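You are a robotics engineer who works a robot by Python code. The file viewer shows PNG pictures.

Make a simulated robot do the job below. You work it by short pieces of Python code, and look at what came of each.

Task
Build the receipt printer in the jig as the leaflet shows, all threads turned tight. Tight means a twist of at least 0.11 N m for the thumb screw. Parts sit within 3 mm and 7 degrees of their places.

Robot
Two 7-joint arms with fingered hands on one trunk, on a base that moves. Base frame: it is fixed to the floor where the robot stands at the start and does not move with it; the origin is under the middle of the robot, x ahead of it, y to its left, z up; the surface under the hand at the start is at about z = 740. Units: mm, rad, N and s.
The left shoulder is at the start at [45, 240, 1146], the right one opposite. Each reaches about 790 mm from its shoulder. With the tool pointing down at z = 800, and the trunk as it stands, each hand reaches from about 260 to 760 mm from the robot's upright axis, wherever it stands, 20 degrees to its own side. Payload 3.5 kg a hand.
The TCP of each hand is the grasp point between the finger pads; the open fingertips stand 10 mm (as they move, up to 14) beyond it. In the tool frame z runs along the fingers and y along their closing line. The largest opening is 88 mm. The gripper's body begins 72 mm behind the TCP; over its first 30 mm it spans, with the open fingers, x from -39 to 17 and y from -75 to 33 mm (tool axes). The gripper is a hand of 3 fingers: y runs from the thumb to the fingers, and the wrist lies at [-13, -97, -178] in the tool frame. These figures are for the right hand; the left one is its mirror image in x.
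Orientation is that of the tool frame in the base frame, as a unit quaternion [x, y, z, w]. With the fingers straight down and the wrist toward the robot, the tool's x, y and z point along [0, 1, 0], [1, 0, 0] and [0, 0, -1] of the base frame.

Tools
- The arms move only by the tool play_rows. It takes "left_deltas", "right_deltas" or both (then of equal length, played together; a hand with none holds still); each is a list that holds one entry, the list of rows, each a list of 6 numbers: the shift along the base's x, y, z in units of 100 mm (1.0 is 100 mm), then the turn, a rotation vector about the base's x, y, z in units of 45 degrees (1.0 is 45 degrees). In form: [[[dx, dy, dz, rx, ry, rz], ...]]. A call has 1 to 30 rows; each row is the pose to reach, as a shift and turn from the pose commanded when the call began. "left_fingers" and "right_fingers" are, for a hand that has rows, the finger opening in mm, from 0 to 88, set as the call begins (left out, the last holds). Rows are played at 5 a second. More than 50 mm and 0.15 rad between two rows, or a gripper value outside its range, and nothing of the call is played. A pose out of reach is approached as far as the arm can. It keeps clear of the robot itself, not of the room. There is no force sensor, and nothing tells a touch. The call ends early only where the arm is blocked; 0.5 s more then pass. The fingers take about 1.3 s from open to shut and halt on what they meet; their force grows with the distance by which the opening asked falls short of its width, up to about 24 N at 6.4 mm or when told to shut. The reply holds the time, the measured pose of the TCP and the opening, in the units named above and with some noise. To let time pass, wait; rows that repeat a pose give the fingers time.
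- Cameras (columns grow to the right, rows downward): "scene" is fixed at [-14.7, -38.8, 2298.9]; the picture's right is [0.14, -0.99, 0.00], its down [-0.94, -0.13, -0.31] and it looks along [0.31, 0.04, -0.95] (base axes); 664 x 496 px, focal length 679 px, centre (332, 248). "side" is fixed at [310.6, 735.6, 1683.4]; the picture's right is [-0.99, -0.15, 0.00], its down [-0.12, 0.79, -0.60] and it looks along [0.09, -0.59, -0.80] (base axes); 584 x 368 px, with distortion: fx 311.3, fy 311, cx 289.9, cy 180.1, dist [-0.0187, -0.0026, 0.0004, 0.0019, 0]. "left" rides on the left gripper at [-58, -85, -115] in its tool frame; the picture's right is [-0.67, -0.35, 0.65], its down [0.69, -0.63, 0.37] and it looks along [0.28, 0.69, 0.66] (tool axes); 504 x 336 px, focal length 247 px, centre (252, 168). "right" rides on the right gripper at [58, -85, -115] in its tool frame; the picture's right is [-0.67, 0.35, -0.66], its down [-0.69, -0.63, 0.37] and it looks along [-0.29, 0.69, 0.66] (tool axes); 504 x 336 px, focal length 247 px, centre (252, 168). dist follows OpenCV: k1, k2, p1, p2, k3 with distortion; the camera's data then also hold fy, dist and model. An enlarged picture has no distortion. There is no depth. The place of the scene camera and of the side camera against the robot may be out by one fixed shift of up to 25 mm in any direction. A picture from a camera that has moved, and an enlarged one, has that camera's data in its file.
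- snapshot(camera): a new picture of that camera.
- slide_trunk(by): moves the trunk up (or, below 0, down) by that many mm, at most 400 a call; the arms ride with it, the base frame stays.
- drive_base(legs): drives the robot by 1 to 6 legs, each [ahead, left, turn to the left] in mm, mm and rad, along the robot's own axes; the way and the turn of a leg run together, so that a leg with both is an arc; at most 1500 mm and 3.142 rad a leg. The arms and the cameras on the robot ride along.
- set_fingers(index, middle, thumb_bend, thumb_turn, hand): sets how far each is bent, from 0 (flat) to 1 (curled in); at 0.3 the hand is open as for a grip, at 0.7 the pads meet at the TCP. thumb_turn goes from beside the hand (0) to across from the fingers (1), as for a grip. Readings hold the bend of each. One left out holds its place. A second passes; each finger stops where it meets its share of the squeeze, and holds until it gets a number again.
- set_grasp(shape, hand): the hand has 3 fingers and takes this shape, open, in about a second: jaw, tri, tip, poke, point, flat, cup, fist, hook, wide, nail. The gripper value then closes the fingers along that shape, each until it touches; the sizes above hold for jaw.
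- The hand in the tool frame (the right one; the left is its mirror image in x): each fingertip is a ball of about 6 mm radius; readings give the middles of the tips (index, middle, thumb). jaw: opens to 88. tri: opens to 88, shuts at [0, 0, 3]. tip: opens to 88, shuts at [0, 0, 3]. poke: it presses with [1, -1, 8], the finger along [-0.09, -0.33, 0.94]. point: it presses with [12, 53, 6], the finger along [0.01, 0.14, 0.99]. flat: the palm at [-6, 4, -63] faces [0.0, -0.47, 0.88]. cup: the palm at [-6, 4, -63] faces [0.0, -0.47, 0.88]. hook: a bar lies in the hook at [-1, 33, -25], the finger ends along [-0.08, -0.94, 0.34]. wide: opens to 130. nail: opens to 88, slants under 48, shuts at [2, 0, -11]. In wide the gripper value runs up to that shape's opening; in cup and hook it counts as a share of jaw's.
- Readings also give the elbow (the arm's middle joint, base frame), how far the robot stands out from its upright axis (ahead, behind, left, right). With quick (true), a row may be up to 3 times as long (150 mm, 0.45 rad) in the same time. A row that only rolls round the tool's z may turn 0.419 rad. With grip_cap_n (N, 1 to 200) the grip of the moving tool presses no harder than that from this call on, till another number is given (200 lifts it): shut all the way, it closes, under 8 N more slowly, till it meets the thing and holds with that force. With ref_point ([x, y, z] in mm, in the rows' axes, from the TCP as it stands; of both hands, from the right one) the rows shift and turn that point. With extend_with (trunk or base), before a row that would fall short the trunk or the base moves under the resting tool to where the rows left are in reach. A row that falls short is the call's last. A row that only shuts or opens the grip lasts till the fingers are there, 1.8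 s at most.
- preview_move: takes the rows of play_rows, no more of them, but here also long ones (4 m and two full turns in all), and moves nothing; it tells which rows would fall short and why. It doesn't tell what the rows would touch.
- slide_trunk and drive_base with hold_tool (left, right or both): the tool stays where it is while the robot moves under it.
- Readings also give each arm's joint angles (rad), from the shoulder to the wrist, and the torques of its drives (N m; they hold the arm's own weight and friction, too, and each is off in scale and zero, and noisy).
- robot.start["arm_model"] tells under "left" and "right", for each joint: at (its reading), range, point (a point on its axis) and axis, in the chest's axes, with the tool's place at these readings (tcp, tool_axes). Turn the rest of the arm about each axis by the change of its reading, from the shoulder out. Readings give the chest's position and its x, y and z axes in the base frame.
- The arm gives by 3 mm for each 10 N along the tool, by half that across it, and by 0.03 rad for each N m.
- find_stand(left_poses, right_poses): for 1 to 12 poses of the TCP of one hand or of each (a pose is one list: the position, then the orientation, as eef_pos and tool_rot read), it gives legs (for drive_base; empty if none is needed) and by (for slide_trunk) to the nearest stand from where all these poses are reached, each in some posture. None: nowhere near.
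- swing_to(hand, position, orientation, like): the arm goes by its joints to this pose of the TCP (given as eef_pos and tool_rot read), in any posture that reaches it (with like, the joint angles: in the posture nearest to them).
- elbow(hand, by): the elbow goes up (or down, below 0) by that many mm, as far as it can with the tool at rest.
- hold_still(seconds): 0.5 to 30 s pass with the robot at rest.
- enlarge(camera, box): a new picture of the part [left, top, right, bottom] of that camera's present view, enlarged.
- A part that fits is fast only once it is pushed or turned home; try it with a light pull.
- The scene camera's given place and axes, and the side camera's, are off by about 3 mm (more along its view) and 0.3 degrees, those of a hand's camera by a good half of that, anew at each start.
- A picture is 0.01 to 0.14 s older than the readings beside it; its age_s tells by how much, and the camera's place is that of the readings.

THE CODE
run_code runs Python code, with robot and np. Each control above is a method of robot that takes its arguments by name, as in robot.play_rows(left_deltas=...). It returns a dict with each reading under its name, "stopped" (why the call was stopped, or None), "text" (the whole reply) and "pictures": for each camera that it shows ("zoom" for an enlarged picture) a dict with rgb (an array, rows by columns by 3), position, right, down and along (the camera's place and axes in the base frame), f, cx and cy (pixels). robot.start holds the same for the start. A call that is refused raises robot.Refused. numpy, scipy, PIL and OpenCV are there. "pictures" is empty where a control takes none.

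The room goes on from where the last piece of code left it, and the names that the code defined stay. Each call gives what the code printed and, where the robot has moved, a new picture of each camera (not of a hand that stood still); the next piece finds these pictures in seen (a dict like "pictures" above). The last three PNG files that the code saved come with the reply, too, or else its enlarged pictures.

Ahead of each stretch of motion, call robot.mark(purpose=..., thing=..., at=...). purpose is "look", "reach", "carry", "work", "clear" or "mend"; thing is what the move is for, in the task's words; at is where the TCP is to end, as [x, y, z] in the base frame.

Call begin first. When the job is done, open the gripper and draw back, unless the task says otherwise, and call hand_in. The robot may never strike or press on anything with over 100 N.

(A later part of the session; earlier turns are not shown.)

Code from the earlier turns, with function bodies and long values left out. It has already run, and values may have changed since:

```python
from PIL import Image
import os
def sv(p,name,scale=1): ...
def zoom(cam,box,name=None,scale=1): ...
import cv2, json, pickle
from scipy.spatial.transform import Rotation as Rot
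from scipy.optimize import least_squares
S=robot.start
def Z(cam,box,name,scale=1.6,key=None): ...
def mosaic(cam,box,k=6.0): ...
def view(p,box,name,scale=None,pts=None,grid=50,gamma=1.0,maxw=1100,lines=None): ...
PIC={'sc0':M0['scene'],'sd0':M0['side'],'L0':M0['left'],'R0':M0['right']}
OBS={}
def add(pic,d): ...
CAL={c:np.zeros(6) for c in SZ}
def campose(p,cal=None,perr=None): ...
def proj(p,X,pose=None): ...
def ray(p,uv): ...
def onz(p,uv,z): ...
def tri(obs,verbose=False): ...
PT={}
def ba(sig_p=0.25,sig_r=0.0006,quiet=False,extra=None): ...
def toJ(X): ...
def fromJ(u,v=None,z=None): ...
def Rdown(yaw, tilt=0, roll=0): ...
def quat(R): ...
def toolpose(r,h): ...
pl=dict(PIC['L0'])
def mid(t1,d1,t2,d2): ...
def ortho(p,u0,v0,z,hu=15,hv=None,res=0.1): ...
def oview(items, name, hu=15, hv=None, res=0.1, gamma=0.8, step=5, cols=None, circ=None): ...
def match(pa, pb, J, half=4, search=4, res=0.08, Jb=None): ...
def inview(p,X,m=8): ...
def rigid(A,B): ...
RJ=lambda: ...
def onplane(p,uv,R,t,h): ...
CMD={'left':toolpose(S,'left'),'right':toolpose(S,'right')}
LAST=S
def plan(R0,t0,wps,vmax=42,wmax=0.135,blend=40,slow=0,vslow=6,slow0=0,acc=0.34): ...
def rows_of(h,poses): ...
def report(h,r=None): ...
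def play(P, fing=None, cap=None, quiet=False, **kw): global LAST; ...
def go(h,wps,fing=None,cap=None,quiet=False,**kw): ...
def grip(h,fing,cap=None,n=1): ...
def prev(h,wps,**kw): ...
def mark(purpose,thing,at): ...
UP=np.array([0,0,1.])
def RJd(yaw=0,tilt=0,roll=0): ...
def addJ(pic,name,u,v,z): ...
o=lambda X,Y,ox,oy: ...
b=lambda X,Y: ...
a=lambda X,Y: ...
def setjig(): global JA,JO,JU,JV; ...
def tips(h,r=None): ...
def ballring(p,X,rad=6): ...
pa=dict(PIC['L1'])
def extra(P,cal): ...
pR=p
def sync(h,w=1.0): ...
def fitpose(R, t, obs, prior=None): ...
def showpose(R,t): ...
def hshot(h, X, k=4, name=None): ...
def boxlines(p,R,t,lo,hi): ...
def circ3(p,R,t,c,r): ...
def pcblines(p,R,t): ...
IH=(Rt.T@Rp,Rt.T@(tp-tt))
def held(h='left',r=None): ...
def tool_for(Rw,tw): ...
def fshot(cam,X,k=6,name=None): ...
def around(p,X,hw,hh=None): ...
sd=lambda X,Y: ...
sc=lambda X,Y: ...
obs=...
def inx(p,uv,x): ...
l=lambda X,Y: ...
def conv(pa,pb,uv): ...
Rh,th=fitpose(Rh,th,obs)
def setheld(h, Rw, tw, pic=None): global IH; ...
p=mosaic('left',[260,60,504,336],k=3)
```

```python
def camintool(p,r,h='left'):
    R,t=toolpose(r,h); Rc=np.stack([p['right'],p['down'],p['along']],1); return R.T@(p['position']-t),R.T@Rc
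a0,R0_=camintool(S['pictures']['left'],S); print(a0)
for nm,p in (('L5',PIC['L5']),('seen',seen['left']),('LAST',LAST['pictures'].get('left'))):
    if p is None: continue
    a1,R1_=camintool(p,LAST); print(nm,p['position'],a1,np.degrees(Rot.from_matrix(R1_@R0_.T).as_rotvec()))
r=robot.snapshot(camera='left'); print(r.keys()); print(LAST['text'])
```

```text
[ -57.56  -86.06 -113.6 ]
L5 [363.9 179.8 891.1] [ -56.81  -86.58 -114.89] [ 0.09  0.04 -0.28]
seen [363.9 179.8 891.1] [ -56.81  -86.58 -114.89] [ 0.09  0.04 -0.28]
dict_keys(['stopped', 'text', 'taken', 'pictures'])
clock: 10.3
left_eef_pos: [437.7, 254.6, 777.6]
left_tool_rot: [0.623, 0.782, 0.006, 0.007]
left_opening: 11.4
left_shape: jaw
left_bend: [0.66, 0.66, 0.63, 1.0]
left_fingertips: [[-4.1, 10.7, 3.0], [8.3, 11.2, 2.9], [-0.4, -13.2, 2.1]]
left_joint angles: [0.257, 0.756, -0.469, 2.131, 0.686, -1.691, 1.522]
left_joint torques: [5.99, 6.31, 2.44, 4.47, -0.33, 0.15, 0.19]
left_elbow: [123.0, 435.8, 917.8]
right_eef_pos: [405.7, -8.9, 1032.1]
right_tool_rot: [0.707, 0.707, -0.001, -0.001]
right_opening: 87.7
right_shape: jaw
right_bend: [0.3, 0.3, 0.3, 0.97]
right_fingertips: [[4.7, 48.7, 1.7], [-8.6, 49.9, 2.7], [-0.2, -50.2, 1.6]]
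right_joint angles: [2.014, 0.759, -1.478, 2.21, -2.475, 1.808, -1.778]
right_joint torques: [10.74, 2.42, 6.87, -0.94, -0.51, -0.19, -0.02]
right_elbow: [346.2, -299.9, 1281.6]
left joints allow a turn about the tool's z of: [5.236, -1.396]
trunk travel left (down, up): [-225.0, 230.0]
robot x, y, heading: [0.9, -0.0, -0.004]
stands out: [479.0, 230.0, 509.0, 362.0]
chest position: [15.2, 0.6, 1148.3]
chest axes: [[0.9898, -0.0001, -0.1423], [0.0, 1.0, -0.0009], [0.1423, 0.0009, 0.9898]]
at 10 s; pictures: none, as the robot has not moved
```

```python
def orth(A): u,_,vt=np.linalg.svd(np.array(A,float)); return u@vt
specL=orth(np.array([[-0.67,-0.35,0.65],[0.69,-0.63,0.37],[0.28,0.69,0.66]]).T); specR=orth(np.array([[-0.67,0.35,-0.66],[-0.69,-0.63,0.37],[-0.29,0.69,0.66]]).T)
mirR=np.diag([-1,1,1.])
RnL=orth(specL+mirR@specR@mirR+R0_+R1_+mirR@camintool(S['pictures']['right'],S,'right')[1]@mirR)
NOM={'left':(RnL,np.array([-57.8,-85.4,-114.7])),'right':(mirR@RnL@mirR,np.array([57.8,-85.4,-114.7]))}
def fuse(p,r=None):
    h=p['cam']
    if h not in NOM or p.get('fused'): return p
    R,t=toolpose(r or LAST,h); Rn,tn=NOM[h]
    Rc=orth(np.stack([p['right'],p['down'],p['along']],1))
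    tt_=p['position']-Rc@Rn.T@tn; Rm=orth(Rc@Rn.T+R); tm=(tt_+t)/2
    Rc=Rm@Rn; p.update(position=tm+Rm@tn,right=Rc[:,0],down=Rc[:,1],along=Rc[:,2],fused=True); return p
def truetool(p):
    if isinstance(p,str): p=PIC[p]
    R,t=campose(p,{p['cam']:np.zeros(6)}); Rn,tn=NOM[p['cam']]; Rt=R@Rn.T; return Rt,t-Rt@tn
def toolcam(p):
    # the same picture, with the camera placed in the tool frame
    if isinstance(p,str): p=PIC[p]
    Rn,tn=NOM[p['cam']]; q=dict(p); q.update(position=tn,right=Rn[:,0],down=Rn[:,1],along=Rn[:,2],perr=None); return q
r1={'left_eef_pos':[366.9,438.4,793.5],'left_tool_rot':[0.604,0.795,0.037,-0.042]}
fuse(PIC['L0'],S); fuse(PIC['R0'],S); fuse(PIC['L1'],r1); fuse(PIC['L5'])
T1=np.array([[-5.2,21.8,2.9],[9.7,22.1,3.6],[0.3,-21.4,1.3]])
TOBS=[(toolcam(pa),X,np.array(uv,float),s) for X,uv,s in zip(T1,((279,179),(189,274),(436,581)),(0.6,0.6,1.0))]
TOBS+=[(toolcam(pl),np.array([-5.3,48.9,2.3]),np.array((570,467.)),0.6),(toolcam(pl),np.array([9,50,2.8]),np.array((463,585.)),0.6)]
TOBS+=[(toolcam(pR),np.array([4.8,48.8,1.9]),np.array((178,251.)),0.6),(toolcam(pR),np.array([-8.8,50,2.8]),np.array((246,333.)),0.6)]
add('L5',dict(jFR=l(355,104),crpR=l(477,294),h5=l(289,340.5),c5NR=l(782,661)))
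addJ('sc5','h5',41.85,73.0,768); addJ('sc5','c5NR',49.8,2.5,768)
ba(extra=extra,sig_p=0.7,sig_r=0.002); setjig(); print(extra(PT,CAL))
def oJ(pic,u,v,z): return proj(pic,fromJ(u,v,z))
obs=[('L5',(42,30,0),OBS['h5']['L5']),('L5',(50,-40,0),OBS['c5NR']['L5']),('L5',(50,40,0),l(287,274)),('sc5',(42,30,0),OBS['h5']['sc5']),('sc5',(50,-40,0),OBS['c5NR']['sc5']),
 ('sd5',(-42,-30,0),oJ('sd5',-42.9,13.3,768)),('sd5',(-50,-40,0),oJ('sd5',-50.6,3.2,768)),('sd5',(-50,40,0),oJ('sd5',-51,83.9,768))]
Rh,th=fitpose(*held(),obs); showpose(Rh,th)
print(toJ(Rh@[42,30,0]+th),toJ(PT['pinFR']),toJ(Rh@[-42,-30,0]+th),toJ(PT['pinNL']))
print('true-aim',RJ().T@(truetool('L5')[1]-CMD['left'][1]))
```

```text
scene [12.14  1.69 -1.04] [ 0.08  0.02 -0.15] sd [3.18 3.22 1.96]
side [14.39 -0.34 -1.37] [0.11 0.01 0.11] sd [2.54 2.09 1.78]
left [ 0.97 -1.63  1.82] [-0.16 -0.12  0.08] sd [0.48 0.48 1.03]
right [ 0.08 -1.31  0.53] [0.   0.09 0.06] sd [0.6  0.63 1.04]
pt sd [0.76 0.66 0.85]
sc0 rms 0.72 [] [0. 0. 0.]
sd0 rms 0.77 [] [0. 0. 0.]
L0 rms 0.47 [] [0.17 0.66 0.16]
R0 rms 0.8 [] [ 0.1  -0.23  0.12]
sc0b rms 0.05 [] [0. 0. 0.]
sd0b rms 0.08 [] [0. 0. 0.]
L1 rms 0.29 [] [ 0.15  0.72 -0.86]
sd1 rms 0.38 [] [0. 0. 0.]
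sc1 rms 0.53 [] [0. 0. 0.]
sd1b rms 0.54 [] [0. 0. 0.]
L2 rms 0.44 [] [-0.74  0.37  0.48]
L4 rms 0.49 [] [-0.5  -1.18 -0.29]
sc4 rms 0.4 [] [0. 0. 0.]
L5 rms 0.57 [] [ 0.8  -0.5   0.29]
sc5 rms 0.14 [] [0. 0. 0.]
[-1.44 -0.05 -0.37 -0.01  0.27  0.09  0.48  0.38  0.16 -0.15 -0.02  0.01 -0.14  0.41  0.15 -0.12  0.13 -1.97 -0.73  0.73  0.09  0.15 -0.9  -0.2   0.94 -0.1  -1.54]
fit res mm [ 0.   0.3  0.4 -0.2 -0.1  0.1 -0.1  0.1 -0.3 -0.4 -0.2 -0.  -0.3  0.3  0.4 -0.3]
J [ -0.38  43.29 766.99] rot [-0.19  0.27 -0.21]
[ 41.73  73.13 766.69] [ 42.17  72.17 760.54] [-42.49  13.45 767.29] [-41.69  11.94 760.1 ]
true-aim [-0.5   2.38  0.06]
at 10 s; pictures: none, as the robot has not moved
```

```python
def setheld(h,Rw,tw,pic):
    global IH
    R,t=truetool(pic)
    print('true-aim',RJ().T@(t-CMD[h][1]))
    CMD[h]=(R,t); IH=(R.T@Rw,R.T@(tw-t)); print('in hand',IH[1])
setheld('left',Rh,th,'L5')
go('left',[tool_for(RJ(),fromJ(0.2,42.05,763.7))],vmax=5)
def hm(h,box,k,name):
    p=fuse(mosaic(h,box,k)); PIC[name]=p; return p
p=hm('left',[320,80,446,190],4,'L6')
fshot('side',fromJ(0,30,765),name='sd6'); fshot('scene',fromJ(0,42,765),name='sc6')
oview([('sc6',42.2,72.2,763.7),('L6',42.2,72.2,763.7),('sd6',-41.7,11.9,763.7),('sd6',-49.8,2,763.7),('L6',82,107,757.1),('sc6',50.2,2.1,763.7)],'b',hu=7,res=0.05,cols=3,circ=[2.5],step=2)
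```

```text
true-aim [-0.5   2.38  0.06]
in hand [-17.06 -30.02  10.48]
left t=11.3 J [-14.16  70.46 774.6 ] off [ 0.99 -2.35 -0.09] rot off [-0.18  0.29 -0.28] open 11.3
at 11 s; pictures: scene, left, side, b.png
```

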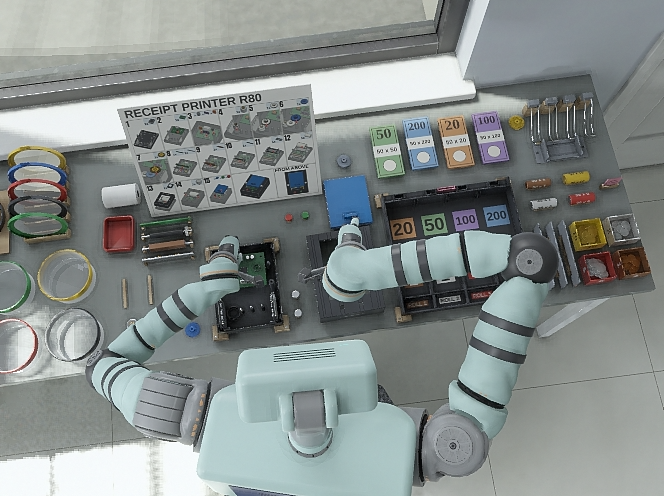

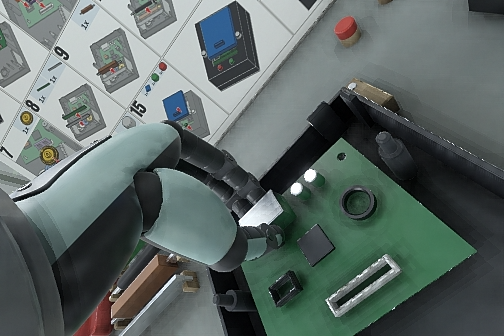

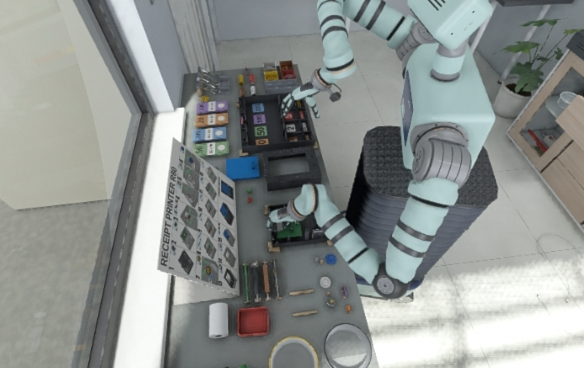

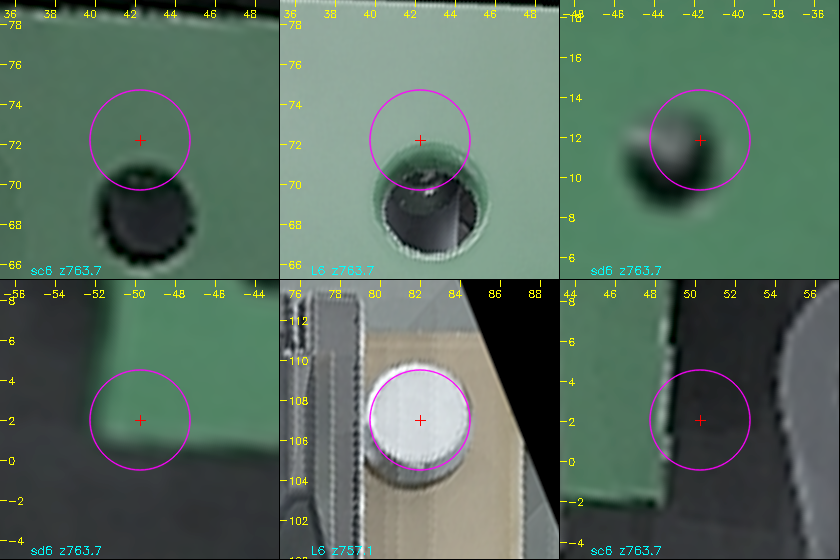

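```python
for k in ('left_fingertips','left_bend','left_joint angles','left_joint torques','left_elbow','chest position'): print(k,LAST[k])
p=hm('left',[190,120,316,260],4,'L6b')
wall=lambda p:[proj(p,fromJ(np.array([[-73,v,z],[73,v,z]]))) for v,z in((97.5,769.5),(100,769.5))]
view(p,[0,0,504,560],'a',scale=1.5,grid=0,gamma=0.6,lines=wall(p))
p=PIC['sd6']; view(p,around(p,fromJ(-15,75,775),70),'b',scale=6,grid=0,gamma=0.6,lines=wall(p))
p=PIC['sc6']; view(p,around(p,fromJ(-5,85,775),90),'c',scale=4,grid=0,gamma=0.6,lines=wall(p))
```

```text
left_fingertips [[-4.1, 10.7, 3.0], [8.3, 11.2, 2.9], [-0.4, -13.2, 2.1]]
left_bend [0.66, 0.65, 0.63, 1.0]
left_joint angles [0.251, 0.749, -0.476, 2.131, 0.672, -1.689, 1.524]
left_joint torques [6.81, 5.49, 2.41, 4.24, -0.28, 0.09, 0.2]
left_elbow [120.6, 432.9, 915.8]
chest position [15.1, 0.6, 1148.3]
at 11 s; pictures: a.png, b.png, c.png
```

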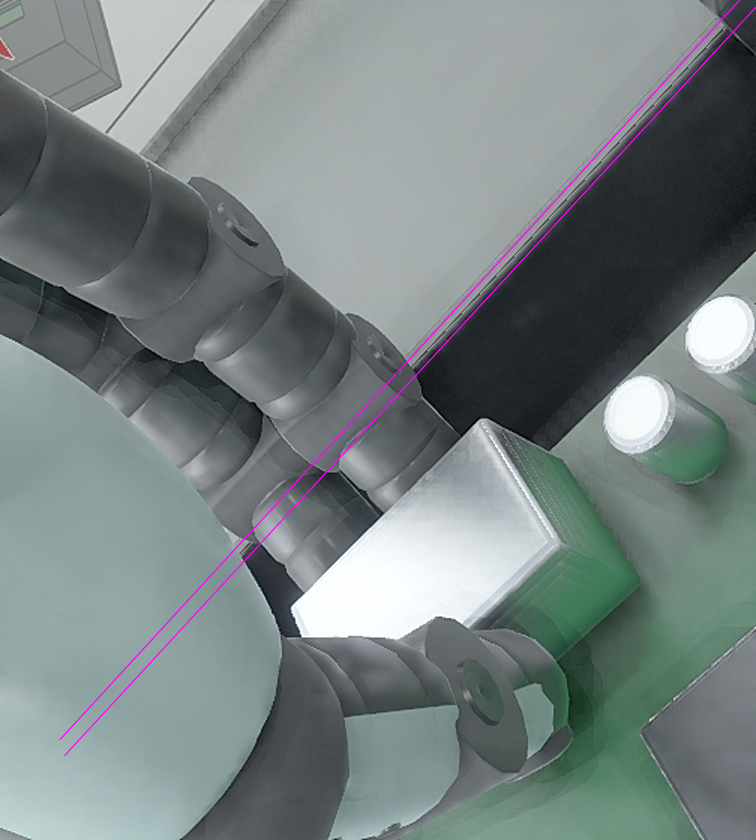

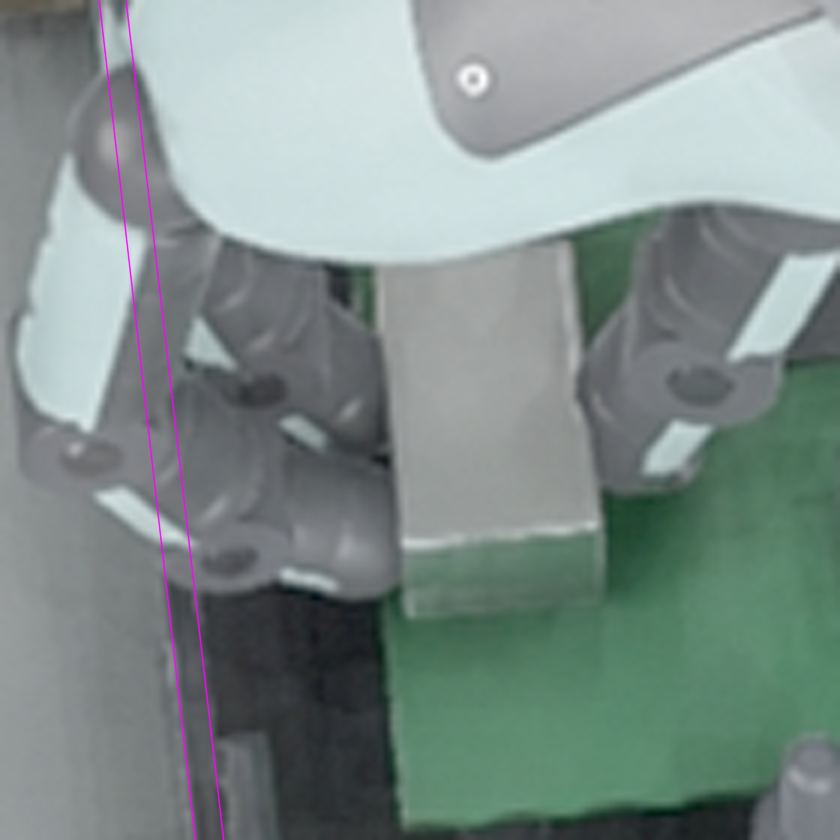

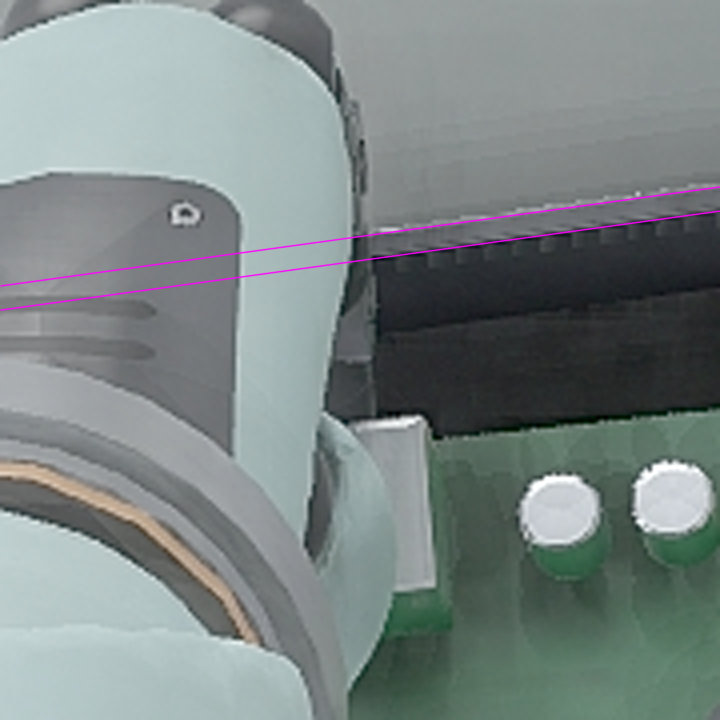

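```python
obs=[('sc6',(42,30,0),oJ('sc6',42.5,68.6,763.7)),('sc6',(50,-40,0),oJ('sc6',48.7,-2.1,763.7)),('L6',(42,30,0),oJ('L6',42.8,69.2-0.3,763.7)),
 ('sd6',(-42,-30,0),oJ('sd6',-43.2,11,763.7)),('sd6',(-50,-40,0),oJ('sd6',-51.8,0.8,763.7))]
Rh,th=fitpose(*held(),obs,prior=[3,3,1,.01,.01,.1]); showpose(Rh,th)
setheld('left',Rh,th,'L6')
CMD['left']=(CMD['left'][0],CMD['left'][1]+JU*-0.45+JV*1.45)
go('left',[tool_for(RJ(),fromJ(0.2,42.05,763.4))],vmax=5)
for k in ('left_fingertips','left_joint angles','left_joint torques'): print(k,LAST[k])
def pcbcheck(i,z):
    hm('left',[320,80,446,190],4,f'L{i}')
    fshot('side',fromJ(0,30,765),name=f'sd{i}'); fshot('scene',fromJ(0,42,765),name=f'sc{i}')
    oview([(f'sc{i}',42.2,72.2,z),(f'L{i}',42.2,72.2,z),(f'sd{i}',-41.7,11.9,z),(f'sd{i}',-49.8,2,z),(f'L{i}',82,107,757.1),(f'sc{i}',50.2,2.1,z)],'b',hu=7,res=0.05,cols=3,circ=[2.5],step=2)
pcbcheck(7,763.4)
```

```text
fit res mm [ 0.1  0.1 -0.1 -0.2  0.   0.2  0.2  0.  -0.3 -0.2]
J [ -0.21  39.53 763.82] rot [ 0.58 -0.27 -1.65]
true-aim [ 0.86 -1.1  -0.15]
in hand [-16.06 -31.4   10.22]
left t=12.0 J [-14.07  72.83 775.  ] off [ 0.68 -1.08  1.14] rot off [ 0.51 -0.34  0.34] open 11.3 
left_fingertips [[-4.1, 10.7, 3.0], [8.3, 11.2, 2.9], [-0.4, -13.2, 2.1]]
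left_joint angles [0.253, 0.73, -0.471, 2.124, 0.668, -1.719, 1.552]
left_joint torques [6.75, 5.5, 2.23, 4.14, -0.39, 0.06, 0.23]
at 12 s; pictures: scene, side, b.png
```

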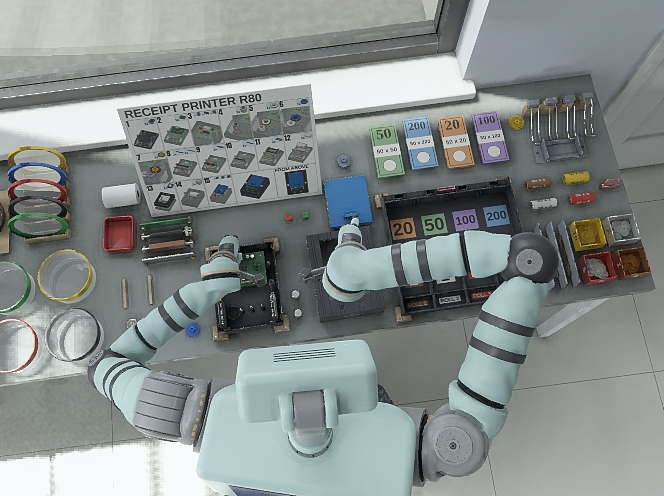

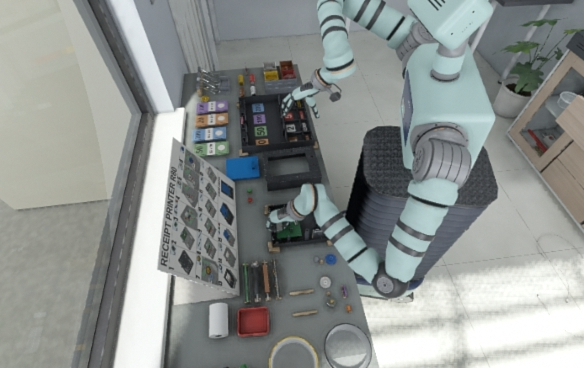

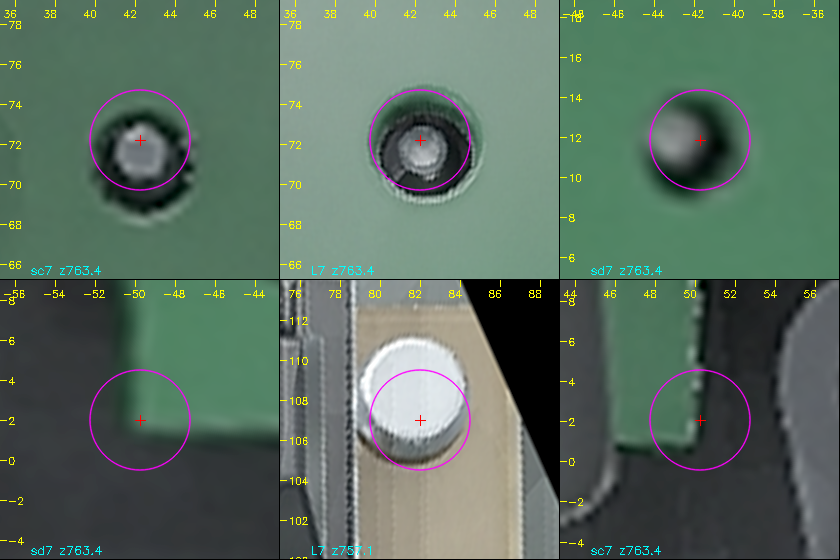

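```python
def rel(h,du=0,dv=0,dz=0,R=None): Rc,t=CMD[h]; return (t+JU*du+JV*dv+UP*dz,Rc if R is None else R)
mark('carry','circuit board',rel('left',0,0.4,-6.5)[0])
go('left',[rel('left',0.1,0.4,-6.5)],vmax=2.5)
for k in ('left_fingertips','left_joint angles','left_joint torques'): print(k,LAST[k])
pcbcheck(8,757.3)
```

```text
left t=13.4 J [-14.34  72.29 770.7 ] off [ 0.32 -2.03  3.34] rot off [ 0.57 -0.02  0.25] open 11.3 
left_fingertips [[-4.1, 10.7, 3.0], [8.6, 10.0, 3.1], [-0.4, -13.2, 2.1]]
left_joint angles [0.253, 0.73, -0.476, 2.11, 0.656, -1.705, 1.545]
left_joint torques [4.7, 5.25, 1.34, 2.03, 0.04, -0.12, 0.17]
at 13 s; pictures: scene, left, side, b.png
```

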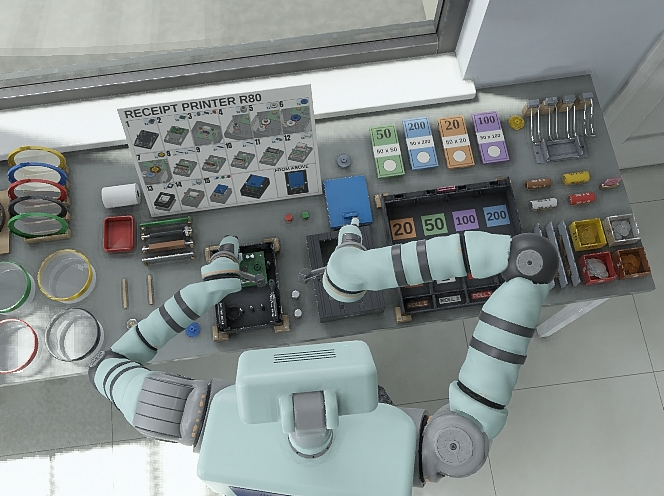

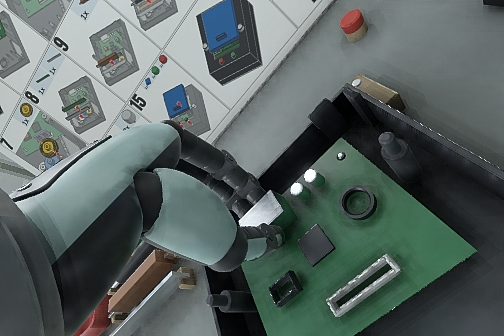

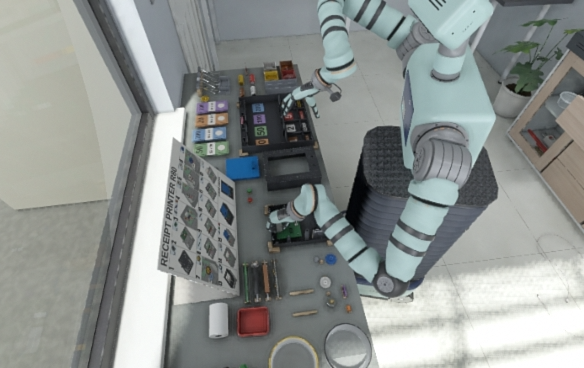

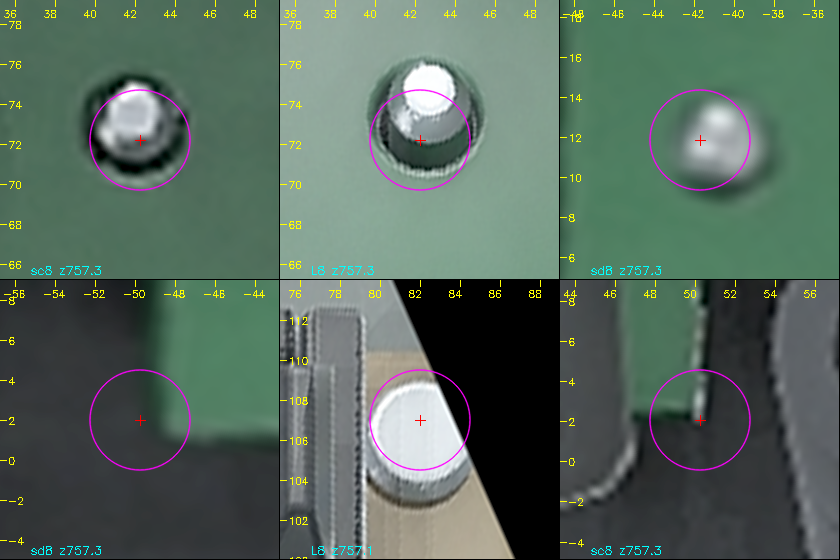

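```python
mark('clear','circuit board',rel('left',0,-2,25)[0])
t,R=rel('left',0,-0.5,2.5)
ps=[(t,R),(t,R),(t,R)]+plan(R,t,[(t+UP*24-JV*2,R)],vmax=14)
play({'left':ps},{'left':23})
pcbcheck(9,754)
```

```text
left t=15.1 J [-14.24  70.17 794.5 ] off [ 0.41 -1.65  0.64] rot off [ 0.03 -0.26  0.34] open 23.1
at 15 s; pictures: scene, left, side, b.png
```

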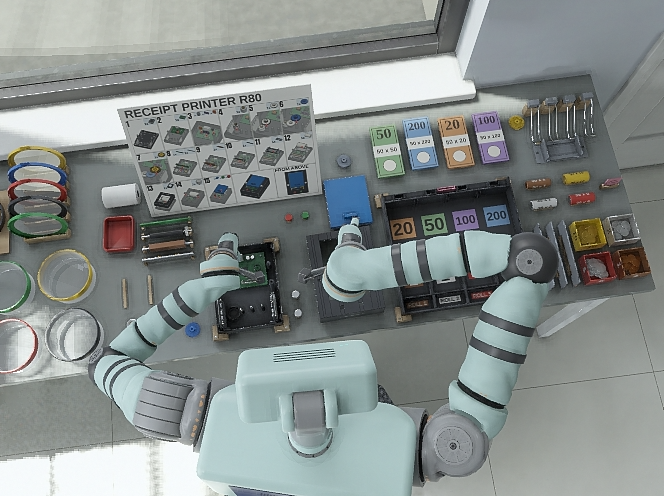

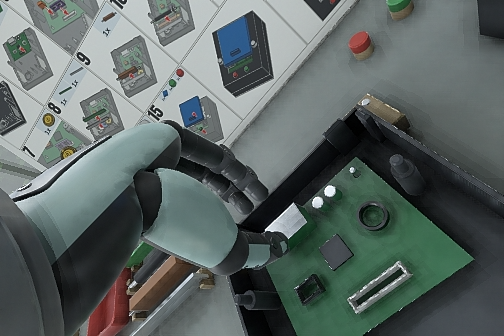

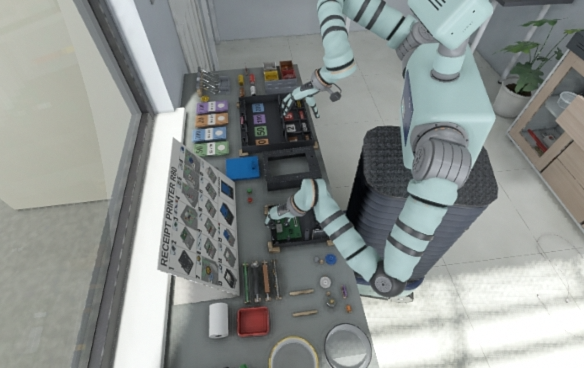

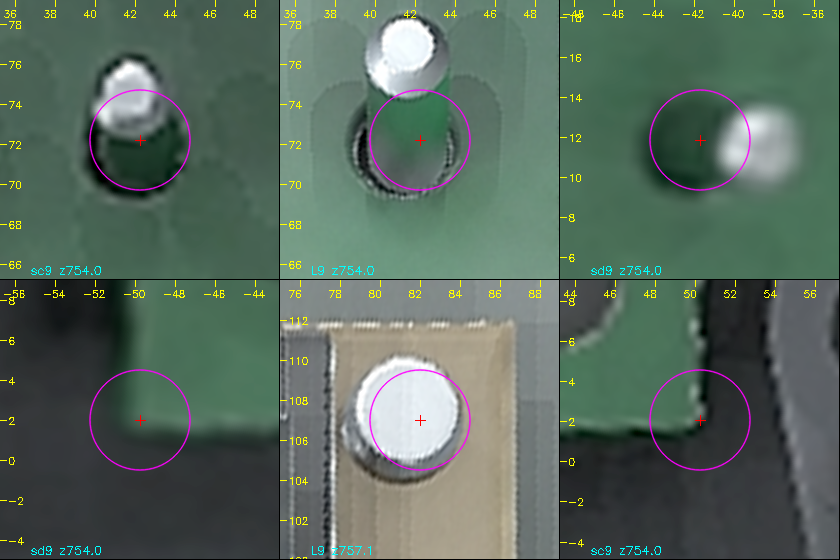

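```python
for n in('buz','mot','bg','wg'): print(n,toJ(PT[n]))
oview([('sc1',-291,-98,756),('sd1b',-291,-98,756),('sc1',-131,-32.5,754),('sd1b',-131,-32.5,754)],'a',hu=14,res=0.1,step=4)
oview([('sc1',-241,-98,756),('sd1b',-241,-98,756)],'b',hu=25,hv=12,res=0.1,step=4)
p=hm('left',[270,130,480,336],3,'L9b')
oview([('L9b',0,35,758.5),('sd9',0,35,758.5)],'c',hu=50,hv=38,res=0.17,step=10)
```

```text
buz [-131.21  -32.31  753.56]
mot [-269.04  -49.86  766.57]
bg [-134.75  -78.98  752.25]
wg [-209.26  -44.48  755.24]
at 15 s; pictures: a.png, b.png, c.png
```

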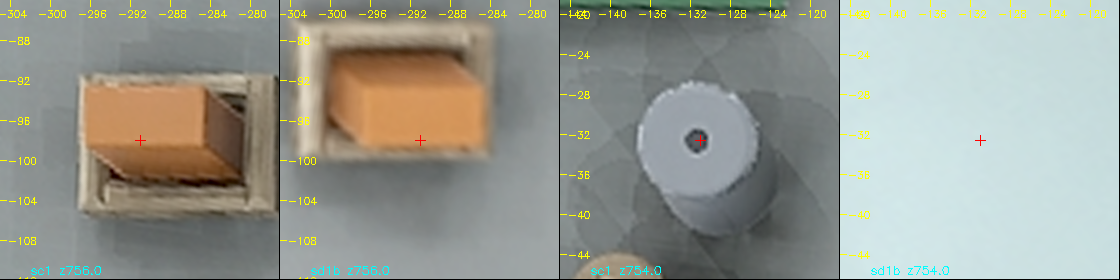

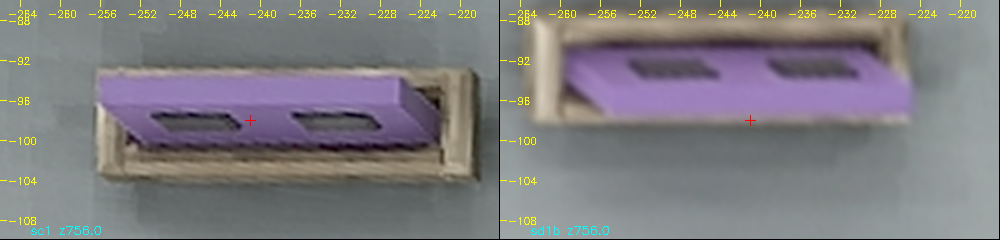

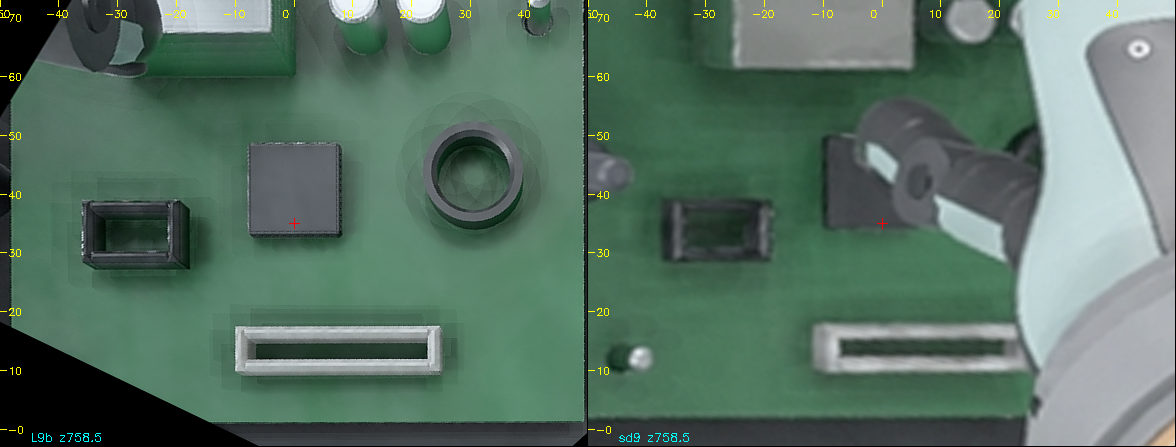

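```python
LOG=[]
def center(h,w=0.6):
    # move my record of the aim part of the way to the reading
    sync(h,w)
def J(u,v,z): return fromJ(float(u),float(v),float(z))
def tcp_for(P,R,off): return P-R@np.array(off,float)
center('left')
Rg=RJd(yaw=25); BZ=J(-131.2,-32.3,753.6)
G=tcp_for(BZ,Rg,(2,0,-1.5))
mark('reach','buzzer',G)
go('left',[(J(-16,66,818),CMD['left'][0]),(J(-110,50,818),RJd(yaw=12)),(G+UP*45,Rg),(G+UP*8,Rg)],fing=24,blend=30,vmax=35)
def hs(h,X,k=4,name='H'):
    p=fuse(hshot(h,X,k)); PIC[name]=p; return p
def tooloff(p,P):
    R,t=truetool(p); return R.T@(P-t)
p=hs('left',BZ,3)
oview([('H',-131.2,-32.3,753.6)],'a',hu=20,res=0.07,step=2,circ=[6,1]); print(toJ(truetool(p)[1]))
```

```text
left t=17.5 J [-130.98  -31.2   759.  ] off [-1.59  0.26 -1.1 ] rot off [-0.02  0.32 -0.28] open 23.8 
[-131.08  -30.96  759.2 ]
at 18 s; pictures: scene, left, side, a.png
```

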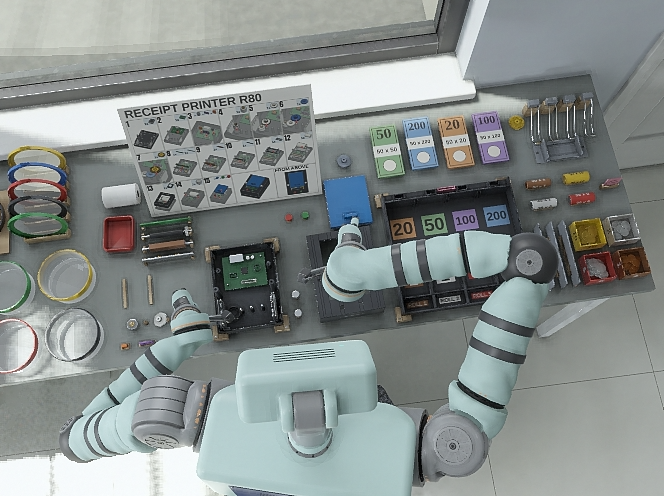

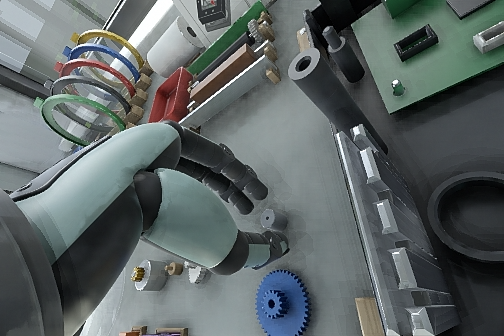

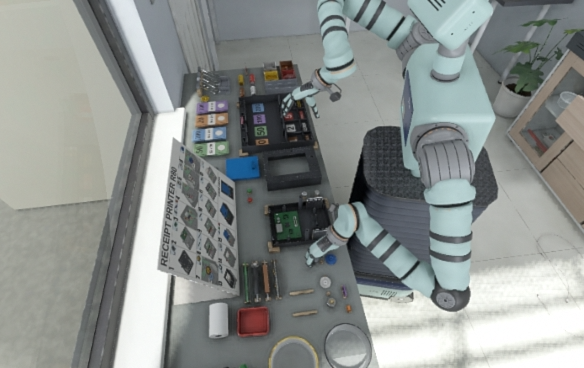

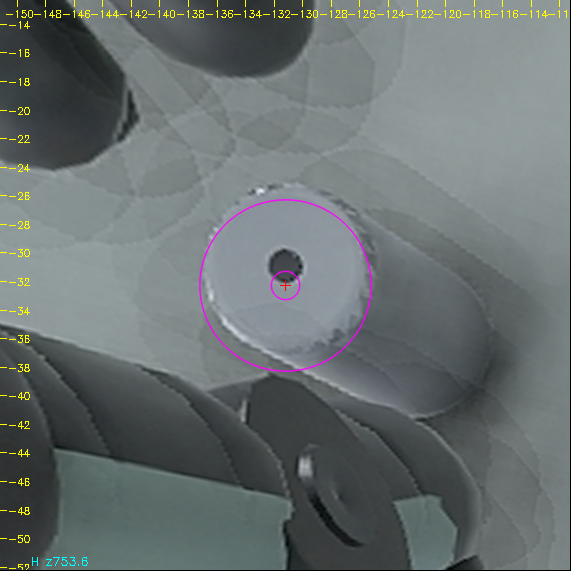

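```python
fshot('scene',J(0,10,760),name='scA'); fshot('side',J(0,0,760),name='sdA')
hm('left',[280,0,504,336],3,'LA')
def adj(h,p,Pseen,off):
    # aim so that the point seen comes to 'off' in the tool frame
    R,t=truetool(p); d=(Pseen-R@np.array(off,float))-t; print('shift',RJ().T@d); return (CMD[h][1]+d,CMD[h][0])
go('left',[adj('left','H',J(-131.2,-30.9,753.6),(2,0,-1.5))],vmax=6)
grip('left',0,cap=10); print(LAST['left_fingertips'])
p=hs('left',BZ,4)
oview([('H',-131.2,-32.3,753.6)],'a',hu=14,res=0.06,step=2,circ=[6,1]); print(toJ(truetool(p)[1]))
oview([('scA',30,44,758),('sdA',30,44,758),('scA',-28,34,758),('sdA',-28,34,758)],'b',hu=11,res=0.08,step=2,circ=[6.5,8.3,(6,3)])
oview([('scA',7,14,758),('sdA',7,14,758)],'c',hu=22,hv=8,res=0.08,step=2,circ=[(15,1.5)])
```

```text
shift [ 1.68  0.9  -7.11]
left t=18.8 J [-128.9   -30.88  753.  ] off [-1.2  -0.32  0.01] rot off [ 0.06  0.25 -0.28] open 23.8 
left t=20.2 J [-129.02  -30.94  752.9 ] off [-1.32 -0.38 -0.09] rot off [-0.01  0.16 -0.28] open 4.2 
[[-4.7, 8.8, 3.0], [9.1, 8.4, 2.9], [-0.3, -7.3, 1.6]]
[-129.25  -30.62  752.88]
at 20 s; pictures: scene, left, side, a.png, b.png, c.png
```

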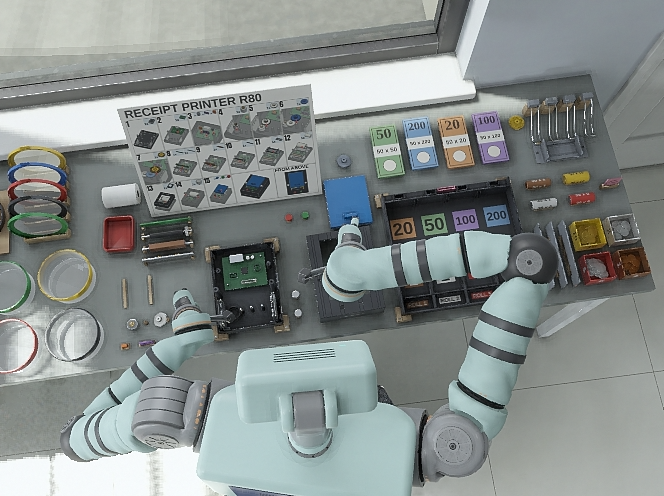

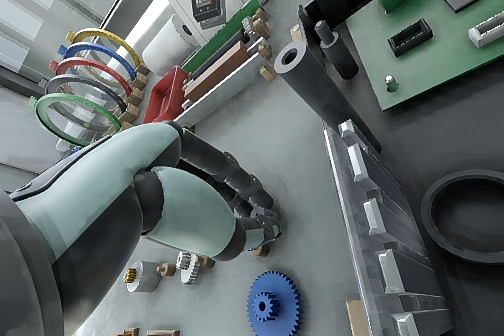

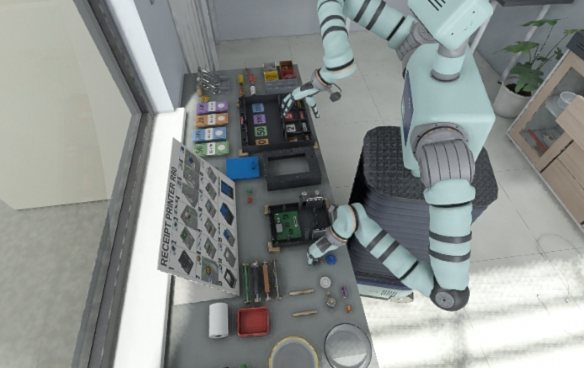

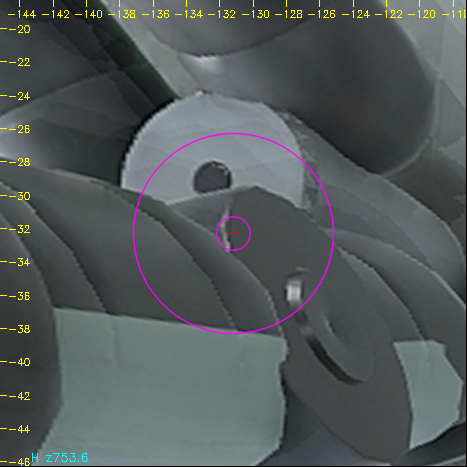

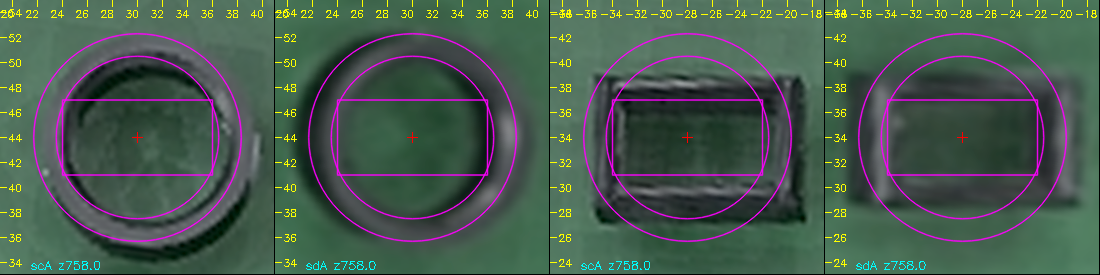

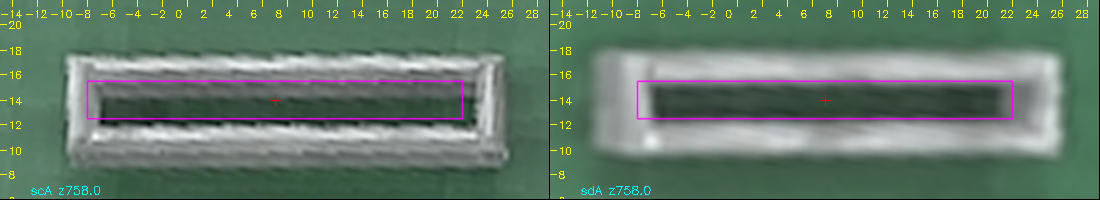

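```python
center('left')
Rt,tt=CMD['left']
IH=(np.diag([1,1,1.]),np.array([2,1.5,-1.5]))
R0=RJd(); RING=J(30.3,44,758.3)
T=tcp_for(RING+UP*(13.3+6),R0,IH[1])
mark('carry','buzzer',T-UP*10)
go('left',[(tt+UP*40,Rt),(J(-110,35,815),RJd(yaw=15)),(J(-20,50,817),R0),(T+UP*22,R0),(T,R0)],blend=25,vmax=35,slow0=6)
print(LAST['left_fingertips'])
def cyl(p,P,r,h,R=None):
    R=RJ() if R is None else R
    return [circ3(p,R,P,(0,0,0),r),circ3(p,R,P,(0,0,-h),r)]
def both(X,lines,hw=26,k=4):
    p=hs('left' if HAND=='left' else 'right',X,k); s=fshot('side',X,name='SD')
    for q,n in((p,'a'),(s,'b')):
        w=hw*q['f']/np.linalg.norm(X-q['position']); bx=around(q,X,w); sc_=view(q,bx,n,scale=600/(bx[2]-bx[0]),grid=0,gamma=0.7,lines=lines(q)); VB[n]=(bx[0],bx[1],sc_)
    Image.fromarray(np.hstack([cv2.resize(np.array(Image.open(n+'.png')),(600,600)) for n in 'ab'])).save('ab.png'); os.remove('a.png'); os.remove('b.png')
VB={}; HAND='left'
def px(X,Y):
    n='a' if X<600 else 'b'; l,t,s=VB[n]; return ('H' if n=='a' else 'SD'),np.array([l+(X%600)/s,t+Y/s])
R,t=toolpose(LAST,'left'); Pb=R@IH[1]+t
both(RING+UP*8,lambda q:cyl(q,Pb,6,13.3)+[(c,(0,255,255)) for c in (circ3(q,RJ(),RING,(0,0,0),8.3),circ3(q,RJ(),RING,(0,0,0),6.5))])
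```

```text
left t=22.8 J [ 33.08  42.7  776.7 ] off [0.78 0.2  0.6 ] rot off [ 0.16 -0.02  0.07] open 4.7 
[[-5.2, 7.8, 3.3], [10.0, 6.6, 2.9], [-0.3, -7.3, 1.6]]
at 23 s; pictures: scene, left, side, ab.png
```

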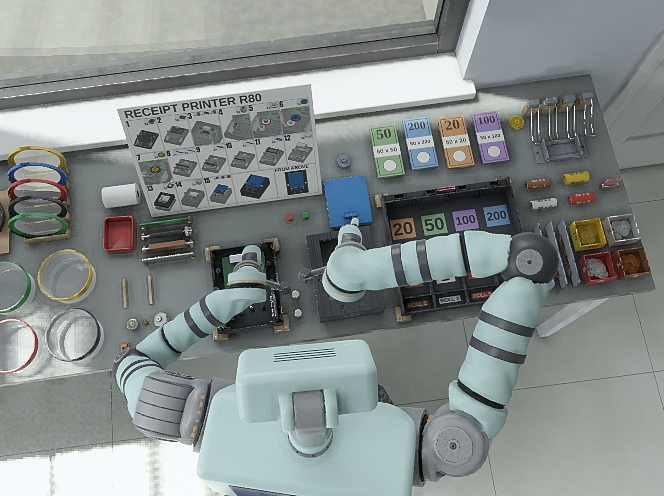

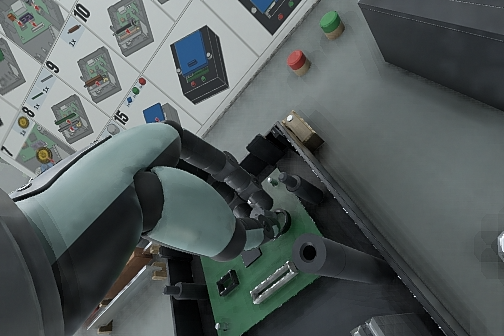

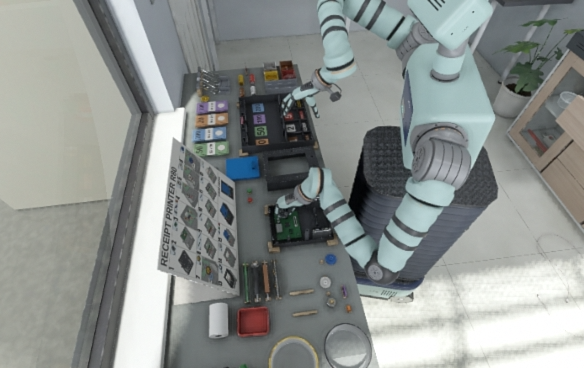

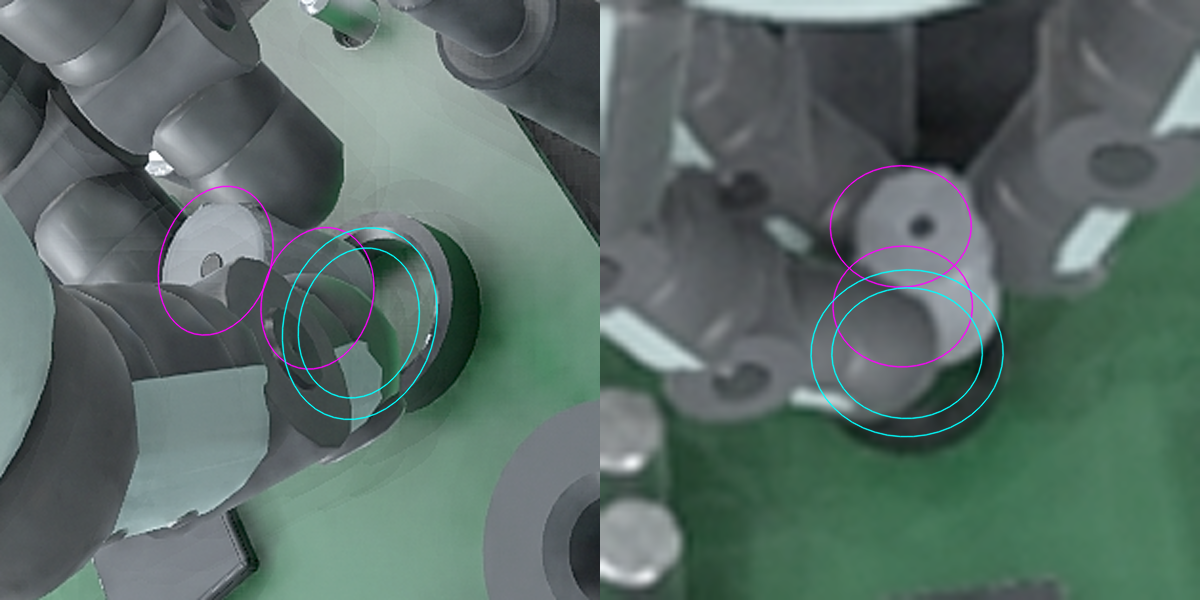

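```python
def locate(p,items,sp=0.9,sr=0.002,quiet=False):
    if isinstance(p,str): p=PIC[p]
    def f(e):
        pose=campose(p,None,e); r=[e[:3]/sp,e[3:]/sr]
        for X,uv in items:
            X=PT[X] if isinstance(X,str) else X
            r.append((proj(p,X,pose)-np.array(uv))*np.linalg.norm(X-pose[1])/p['f']/0.15)
        return np.concatenate(r)
    s=least_squares(f,np.zeros(6),x_scale=[1,1,1,.002,.002,.002],loss='soft_l1',f_scale=3); p['perr']=s.x
    if not quiet: print('perr',RJ().T@s.x[:3],np.degrees(s.x[3:]),'res',(s.fun[6:]*0.15).round(1))
    return s.x
def gradimg(p):
    if 'grad' not in p:
        g=np.log(cv2.GaussianBlur(p['rgb'].astype(np.float32),(0,0),1.0)+25)
        p['grad']=(cv2.Sobel(g,cv2.CV_32F,1,0),cv2.Sobel(g,cv2.CV_32F,0,1))
    return p['grad']
def findcirc(p,X,radii,search=3.0,R=None):
    # level circles round X: where they lie in the picture (pixel of the middle), by their edges
    if isinstance(p,str): p=PIC[p]
    gx,gy=gradimg(p); R=RJ() if R is None else R
    pts=[];nr=[]
    for r in radii:
        q=circ3(p,R,X,(0,0,0),r); tg=np.gradient(q,axis=0); n=np.stack([tg[:,1],-tg[:,0]],1); n/=np.linalg.norm(n,axis=1)[:,None]; pts.append(q[:-1]); nr.append(n[:-1])
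    pts=np.vstack(pts); nr=np.vstack(nr)
    s=search*p['f']/np.linalg.norm(X-p['position']); d=np.arange(-s,s+.01,max(0.4,s/30))
    DX,DY=np.meshgrid(d,d); mx=(pts[None,:,0]+DX.reshape(-1,1)-.5).astype(np.float32); my=(pts[None,:,1]+DY.reshape(-1,1)-.5).astype(np.float32)
    G=np.linalg.norm(cv2.remap(gx,mx,my,cv2.INTER_LINEAR)*nr[None,:,0,None]+cv2.remap(gy,mx,my,cv2.INTER_LINEAR)*nr[None,:,1,None],axis=2)
    sc=np.sqrt(G).mean(1); i=sc.argmax()
    return proj(p,X)+[DX.ravel()[i],DY.ravel()[i]],sc[i]/np.median(sc)
p=hm('left',[240,100,366,290],4,'HW')
oview([('HW',*toJ(PT[n]),r) for n,r in(('postR',[2.2,6]),('jFR',[2.4]),('crpR',[2]),('pinFR',[1.2]))]+[('HW',30.3,44,758.3,[6.5,8.3])],'c',hu=9,res=0.08,step=2,gamma=0.6)
for n,r in(('postR',[2.2,6]),('jFR',[2.4])):
    uv,s=findcirc('HW',PT[n],r); print(n,toJ(onz('HW',uv,PT[n][2]))-toJ(PT[n]),s)
```

```text
postR [ 1.72 -0.01  0.  ] 3.404473727595239
jFR [0.71 0.69 0.  ] 3.0436864492806794
at 23 s; pictures: c.png
```

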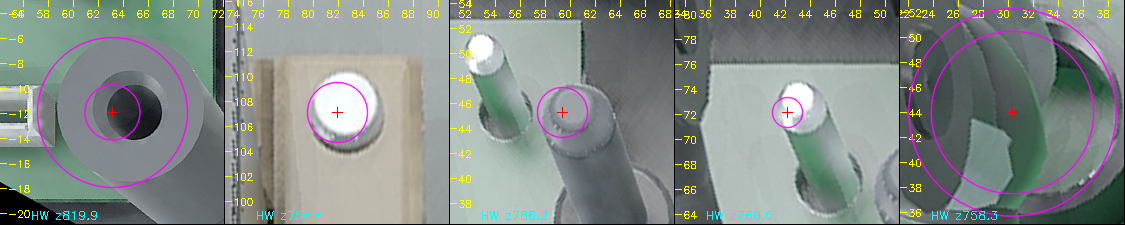

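```python
LM={'postR':[2.2,6],'postL':[2.2,6],'jFR':[2.4],'jFL':[2.4],'jNL':[2.4],'jNR':[2.4]}
def autoloc(p,names=None,more=[],thr=2.3):
    if isinstance(p,str): p=PIC[p]
    p.pop('perr',None); it=list(more); used=[]
    for n in (names or LM):
        if inview(p,PT[n],m=4*p['f']/np.linalg.norm(PT[n]-p['position'])):
            uv,s=findcirc(p,PT[n],LM[n],search=3.5); used.append((n,round(s,1)))
            if s>thr: it.append((n,uv))
    print(used); return locate(p,it) if it else None
e=autoloc('HW',['postR','jFR'],[('crpR',oJ('HW',60.2,45.6,786.2))]); PIC['H']['perr']=e
B=tri([px(211,264),px(921,226)],True); print('top',toJ(B),'tool',tooloff('H',B))
print('bottom by side',toJ(onz('SD',px(930,306)[1],B[2]-13.3)))
print('ring',toJ(onz('H',findcirc('H',RING,[6.5,8.3])[0],758.3)))
```

```text
[('postR', np.float64(3.5)), ('jFR', np.float64(3.1))]
perr [-1.51 -0.15  0.35] [-0.11  0.15 -0.23] res [ 0.2 -0.1 -0.3  0.1  0.1  0. ]
[420.83 201.59 779.53] res [ 0.   0.2 -0.5 -0.3]
top [ 30.31  42.83 779.53] tool [ 1.63  1.16 -3.06]
bottom by side [ 30.    41.96 766.23]
ring [ 31.09  43.49 758.3 ]
at 23 s; pictures: none, as the robot has not moved
```

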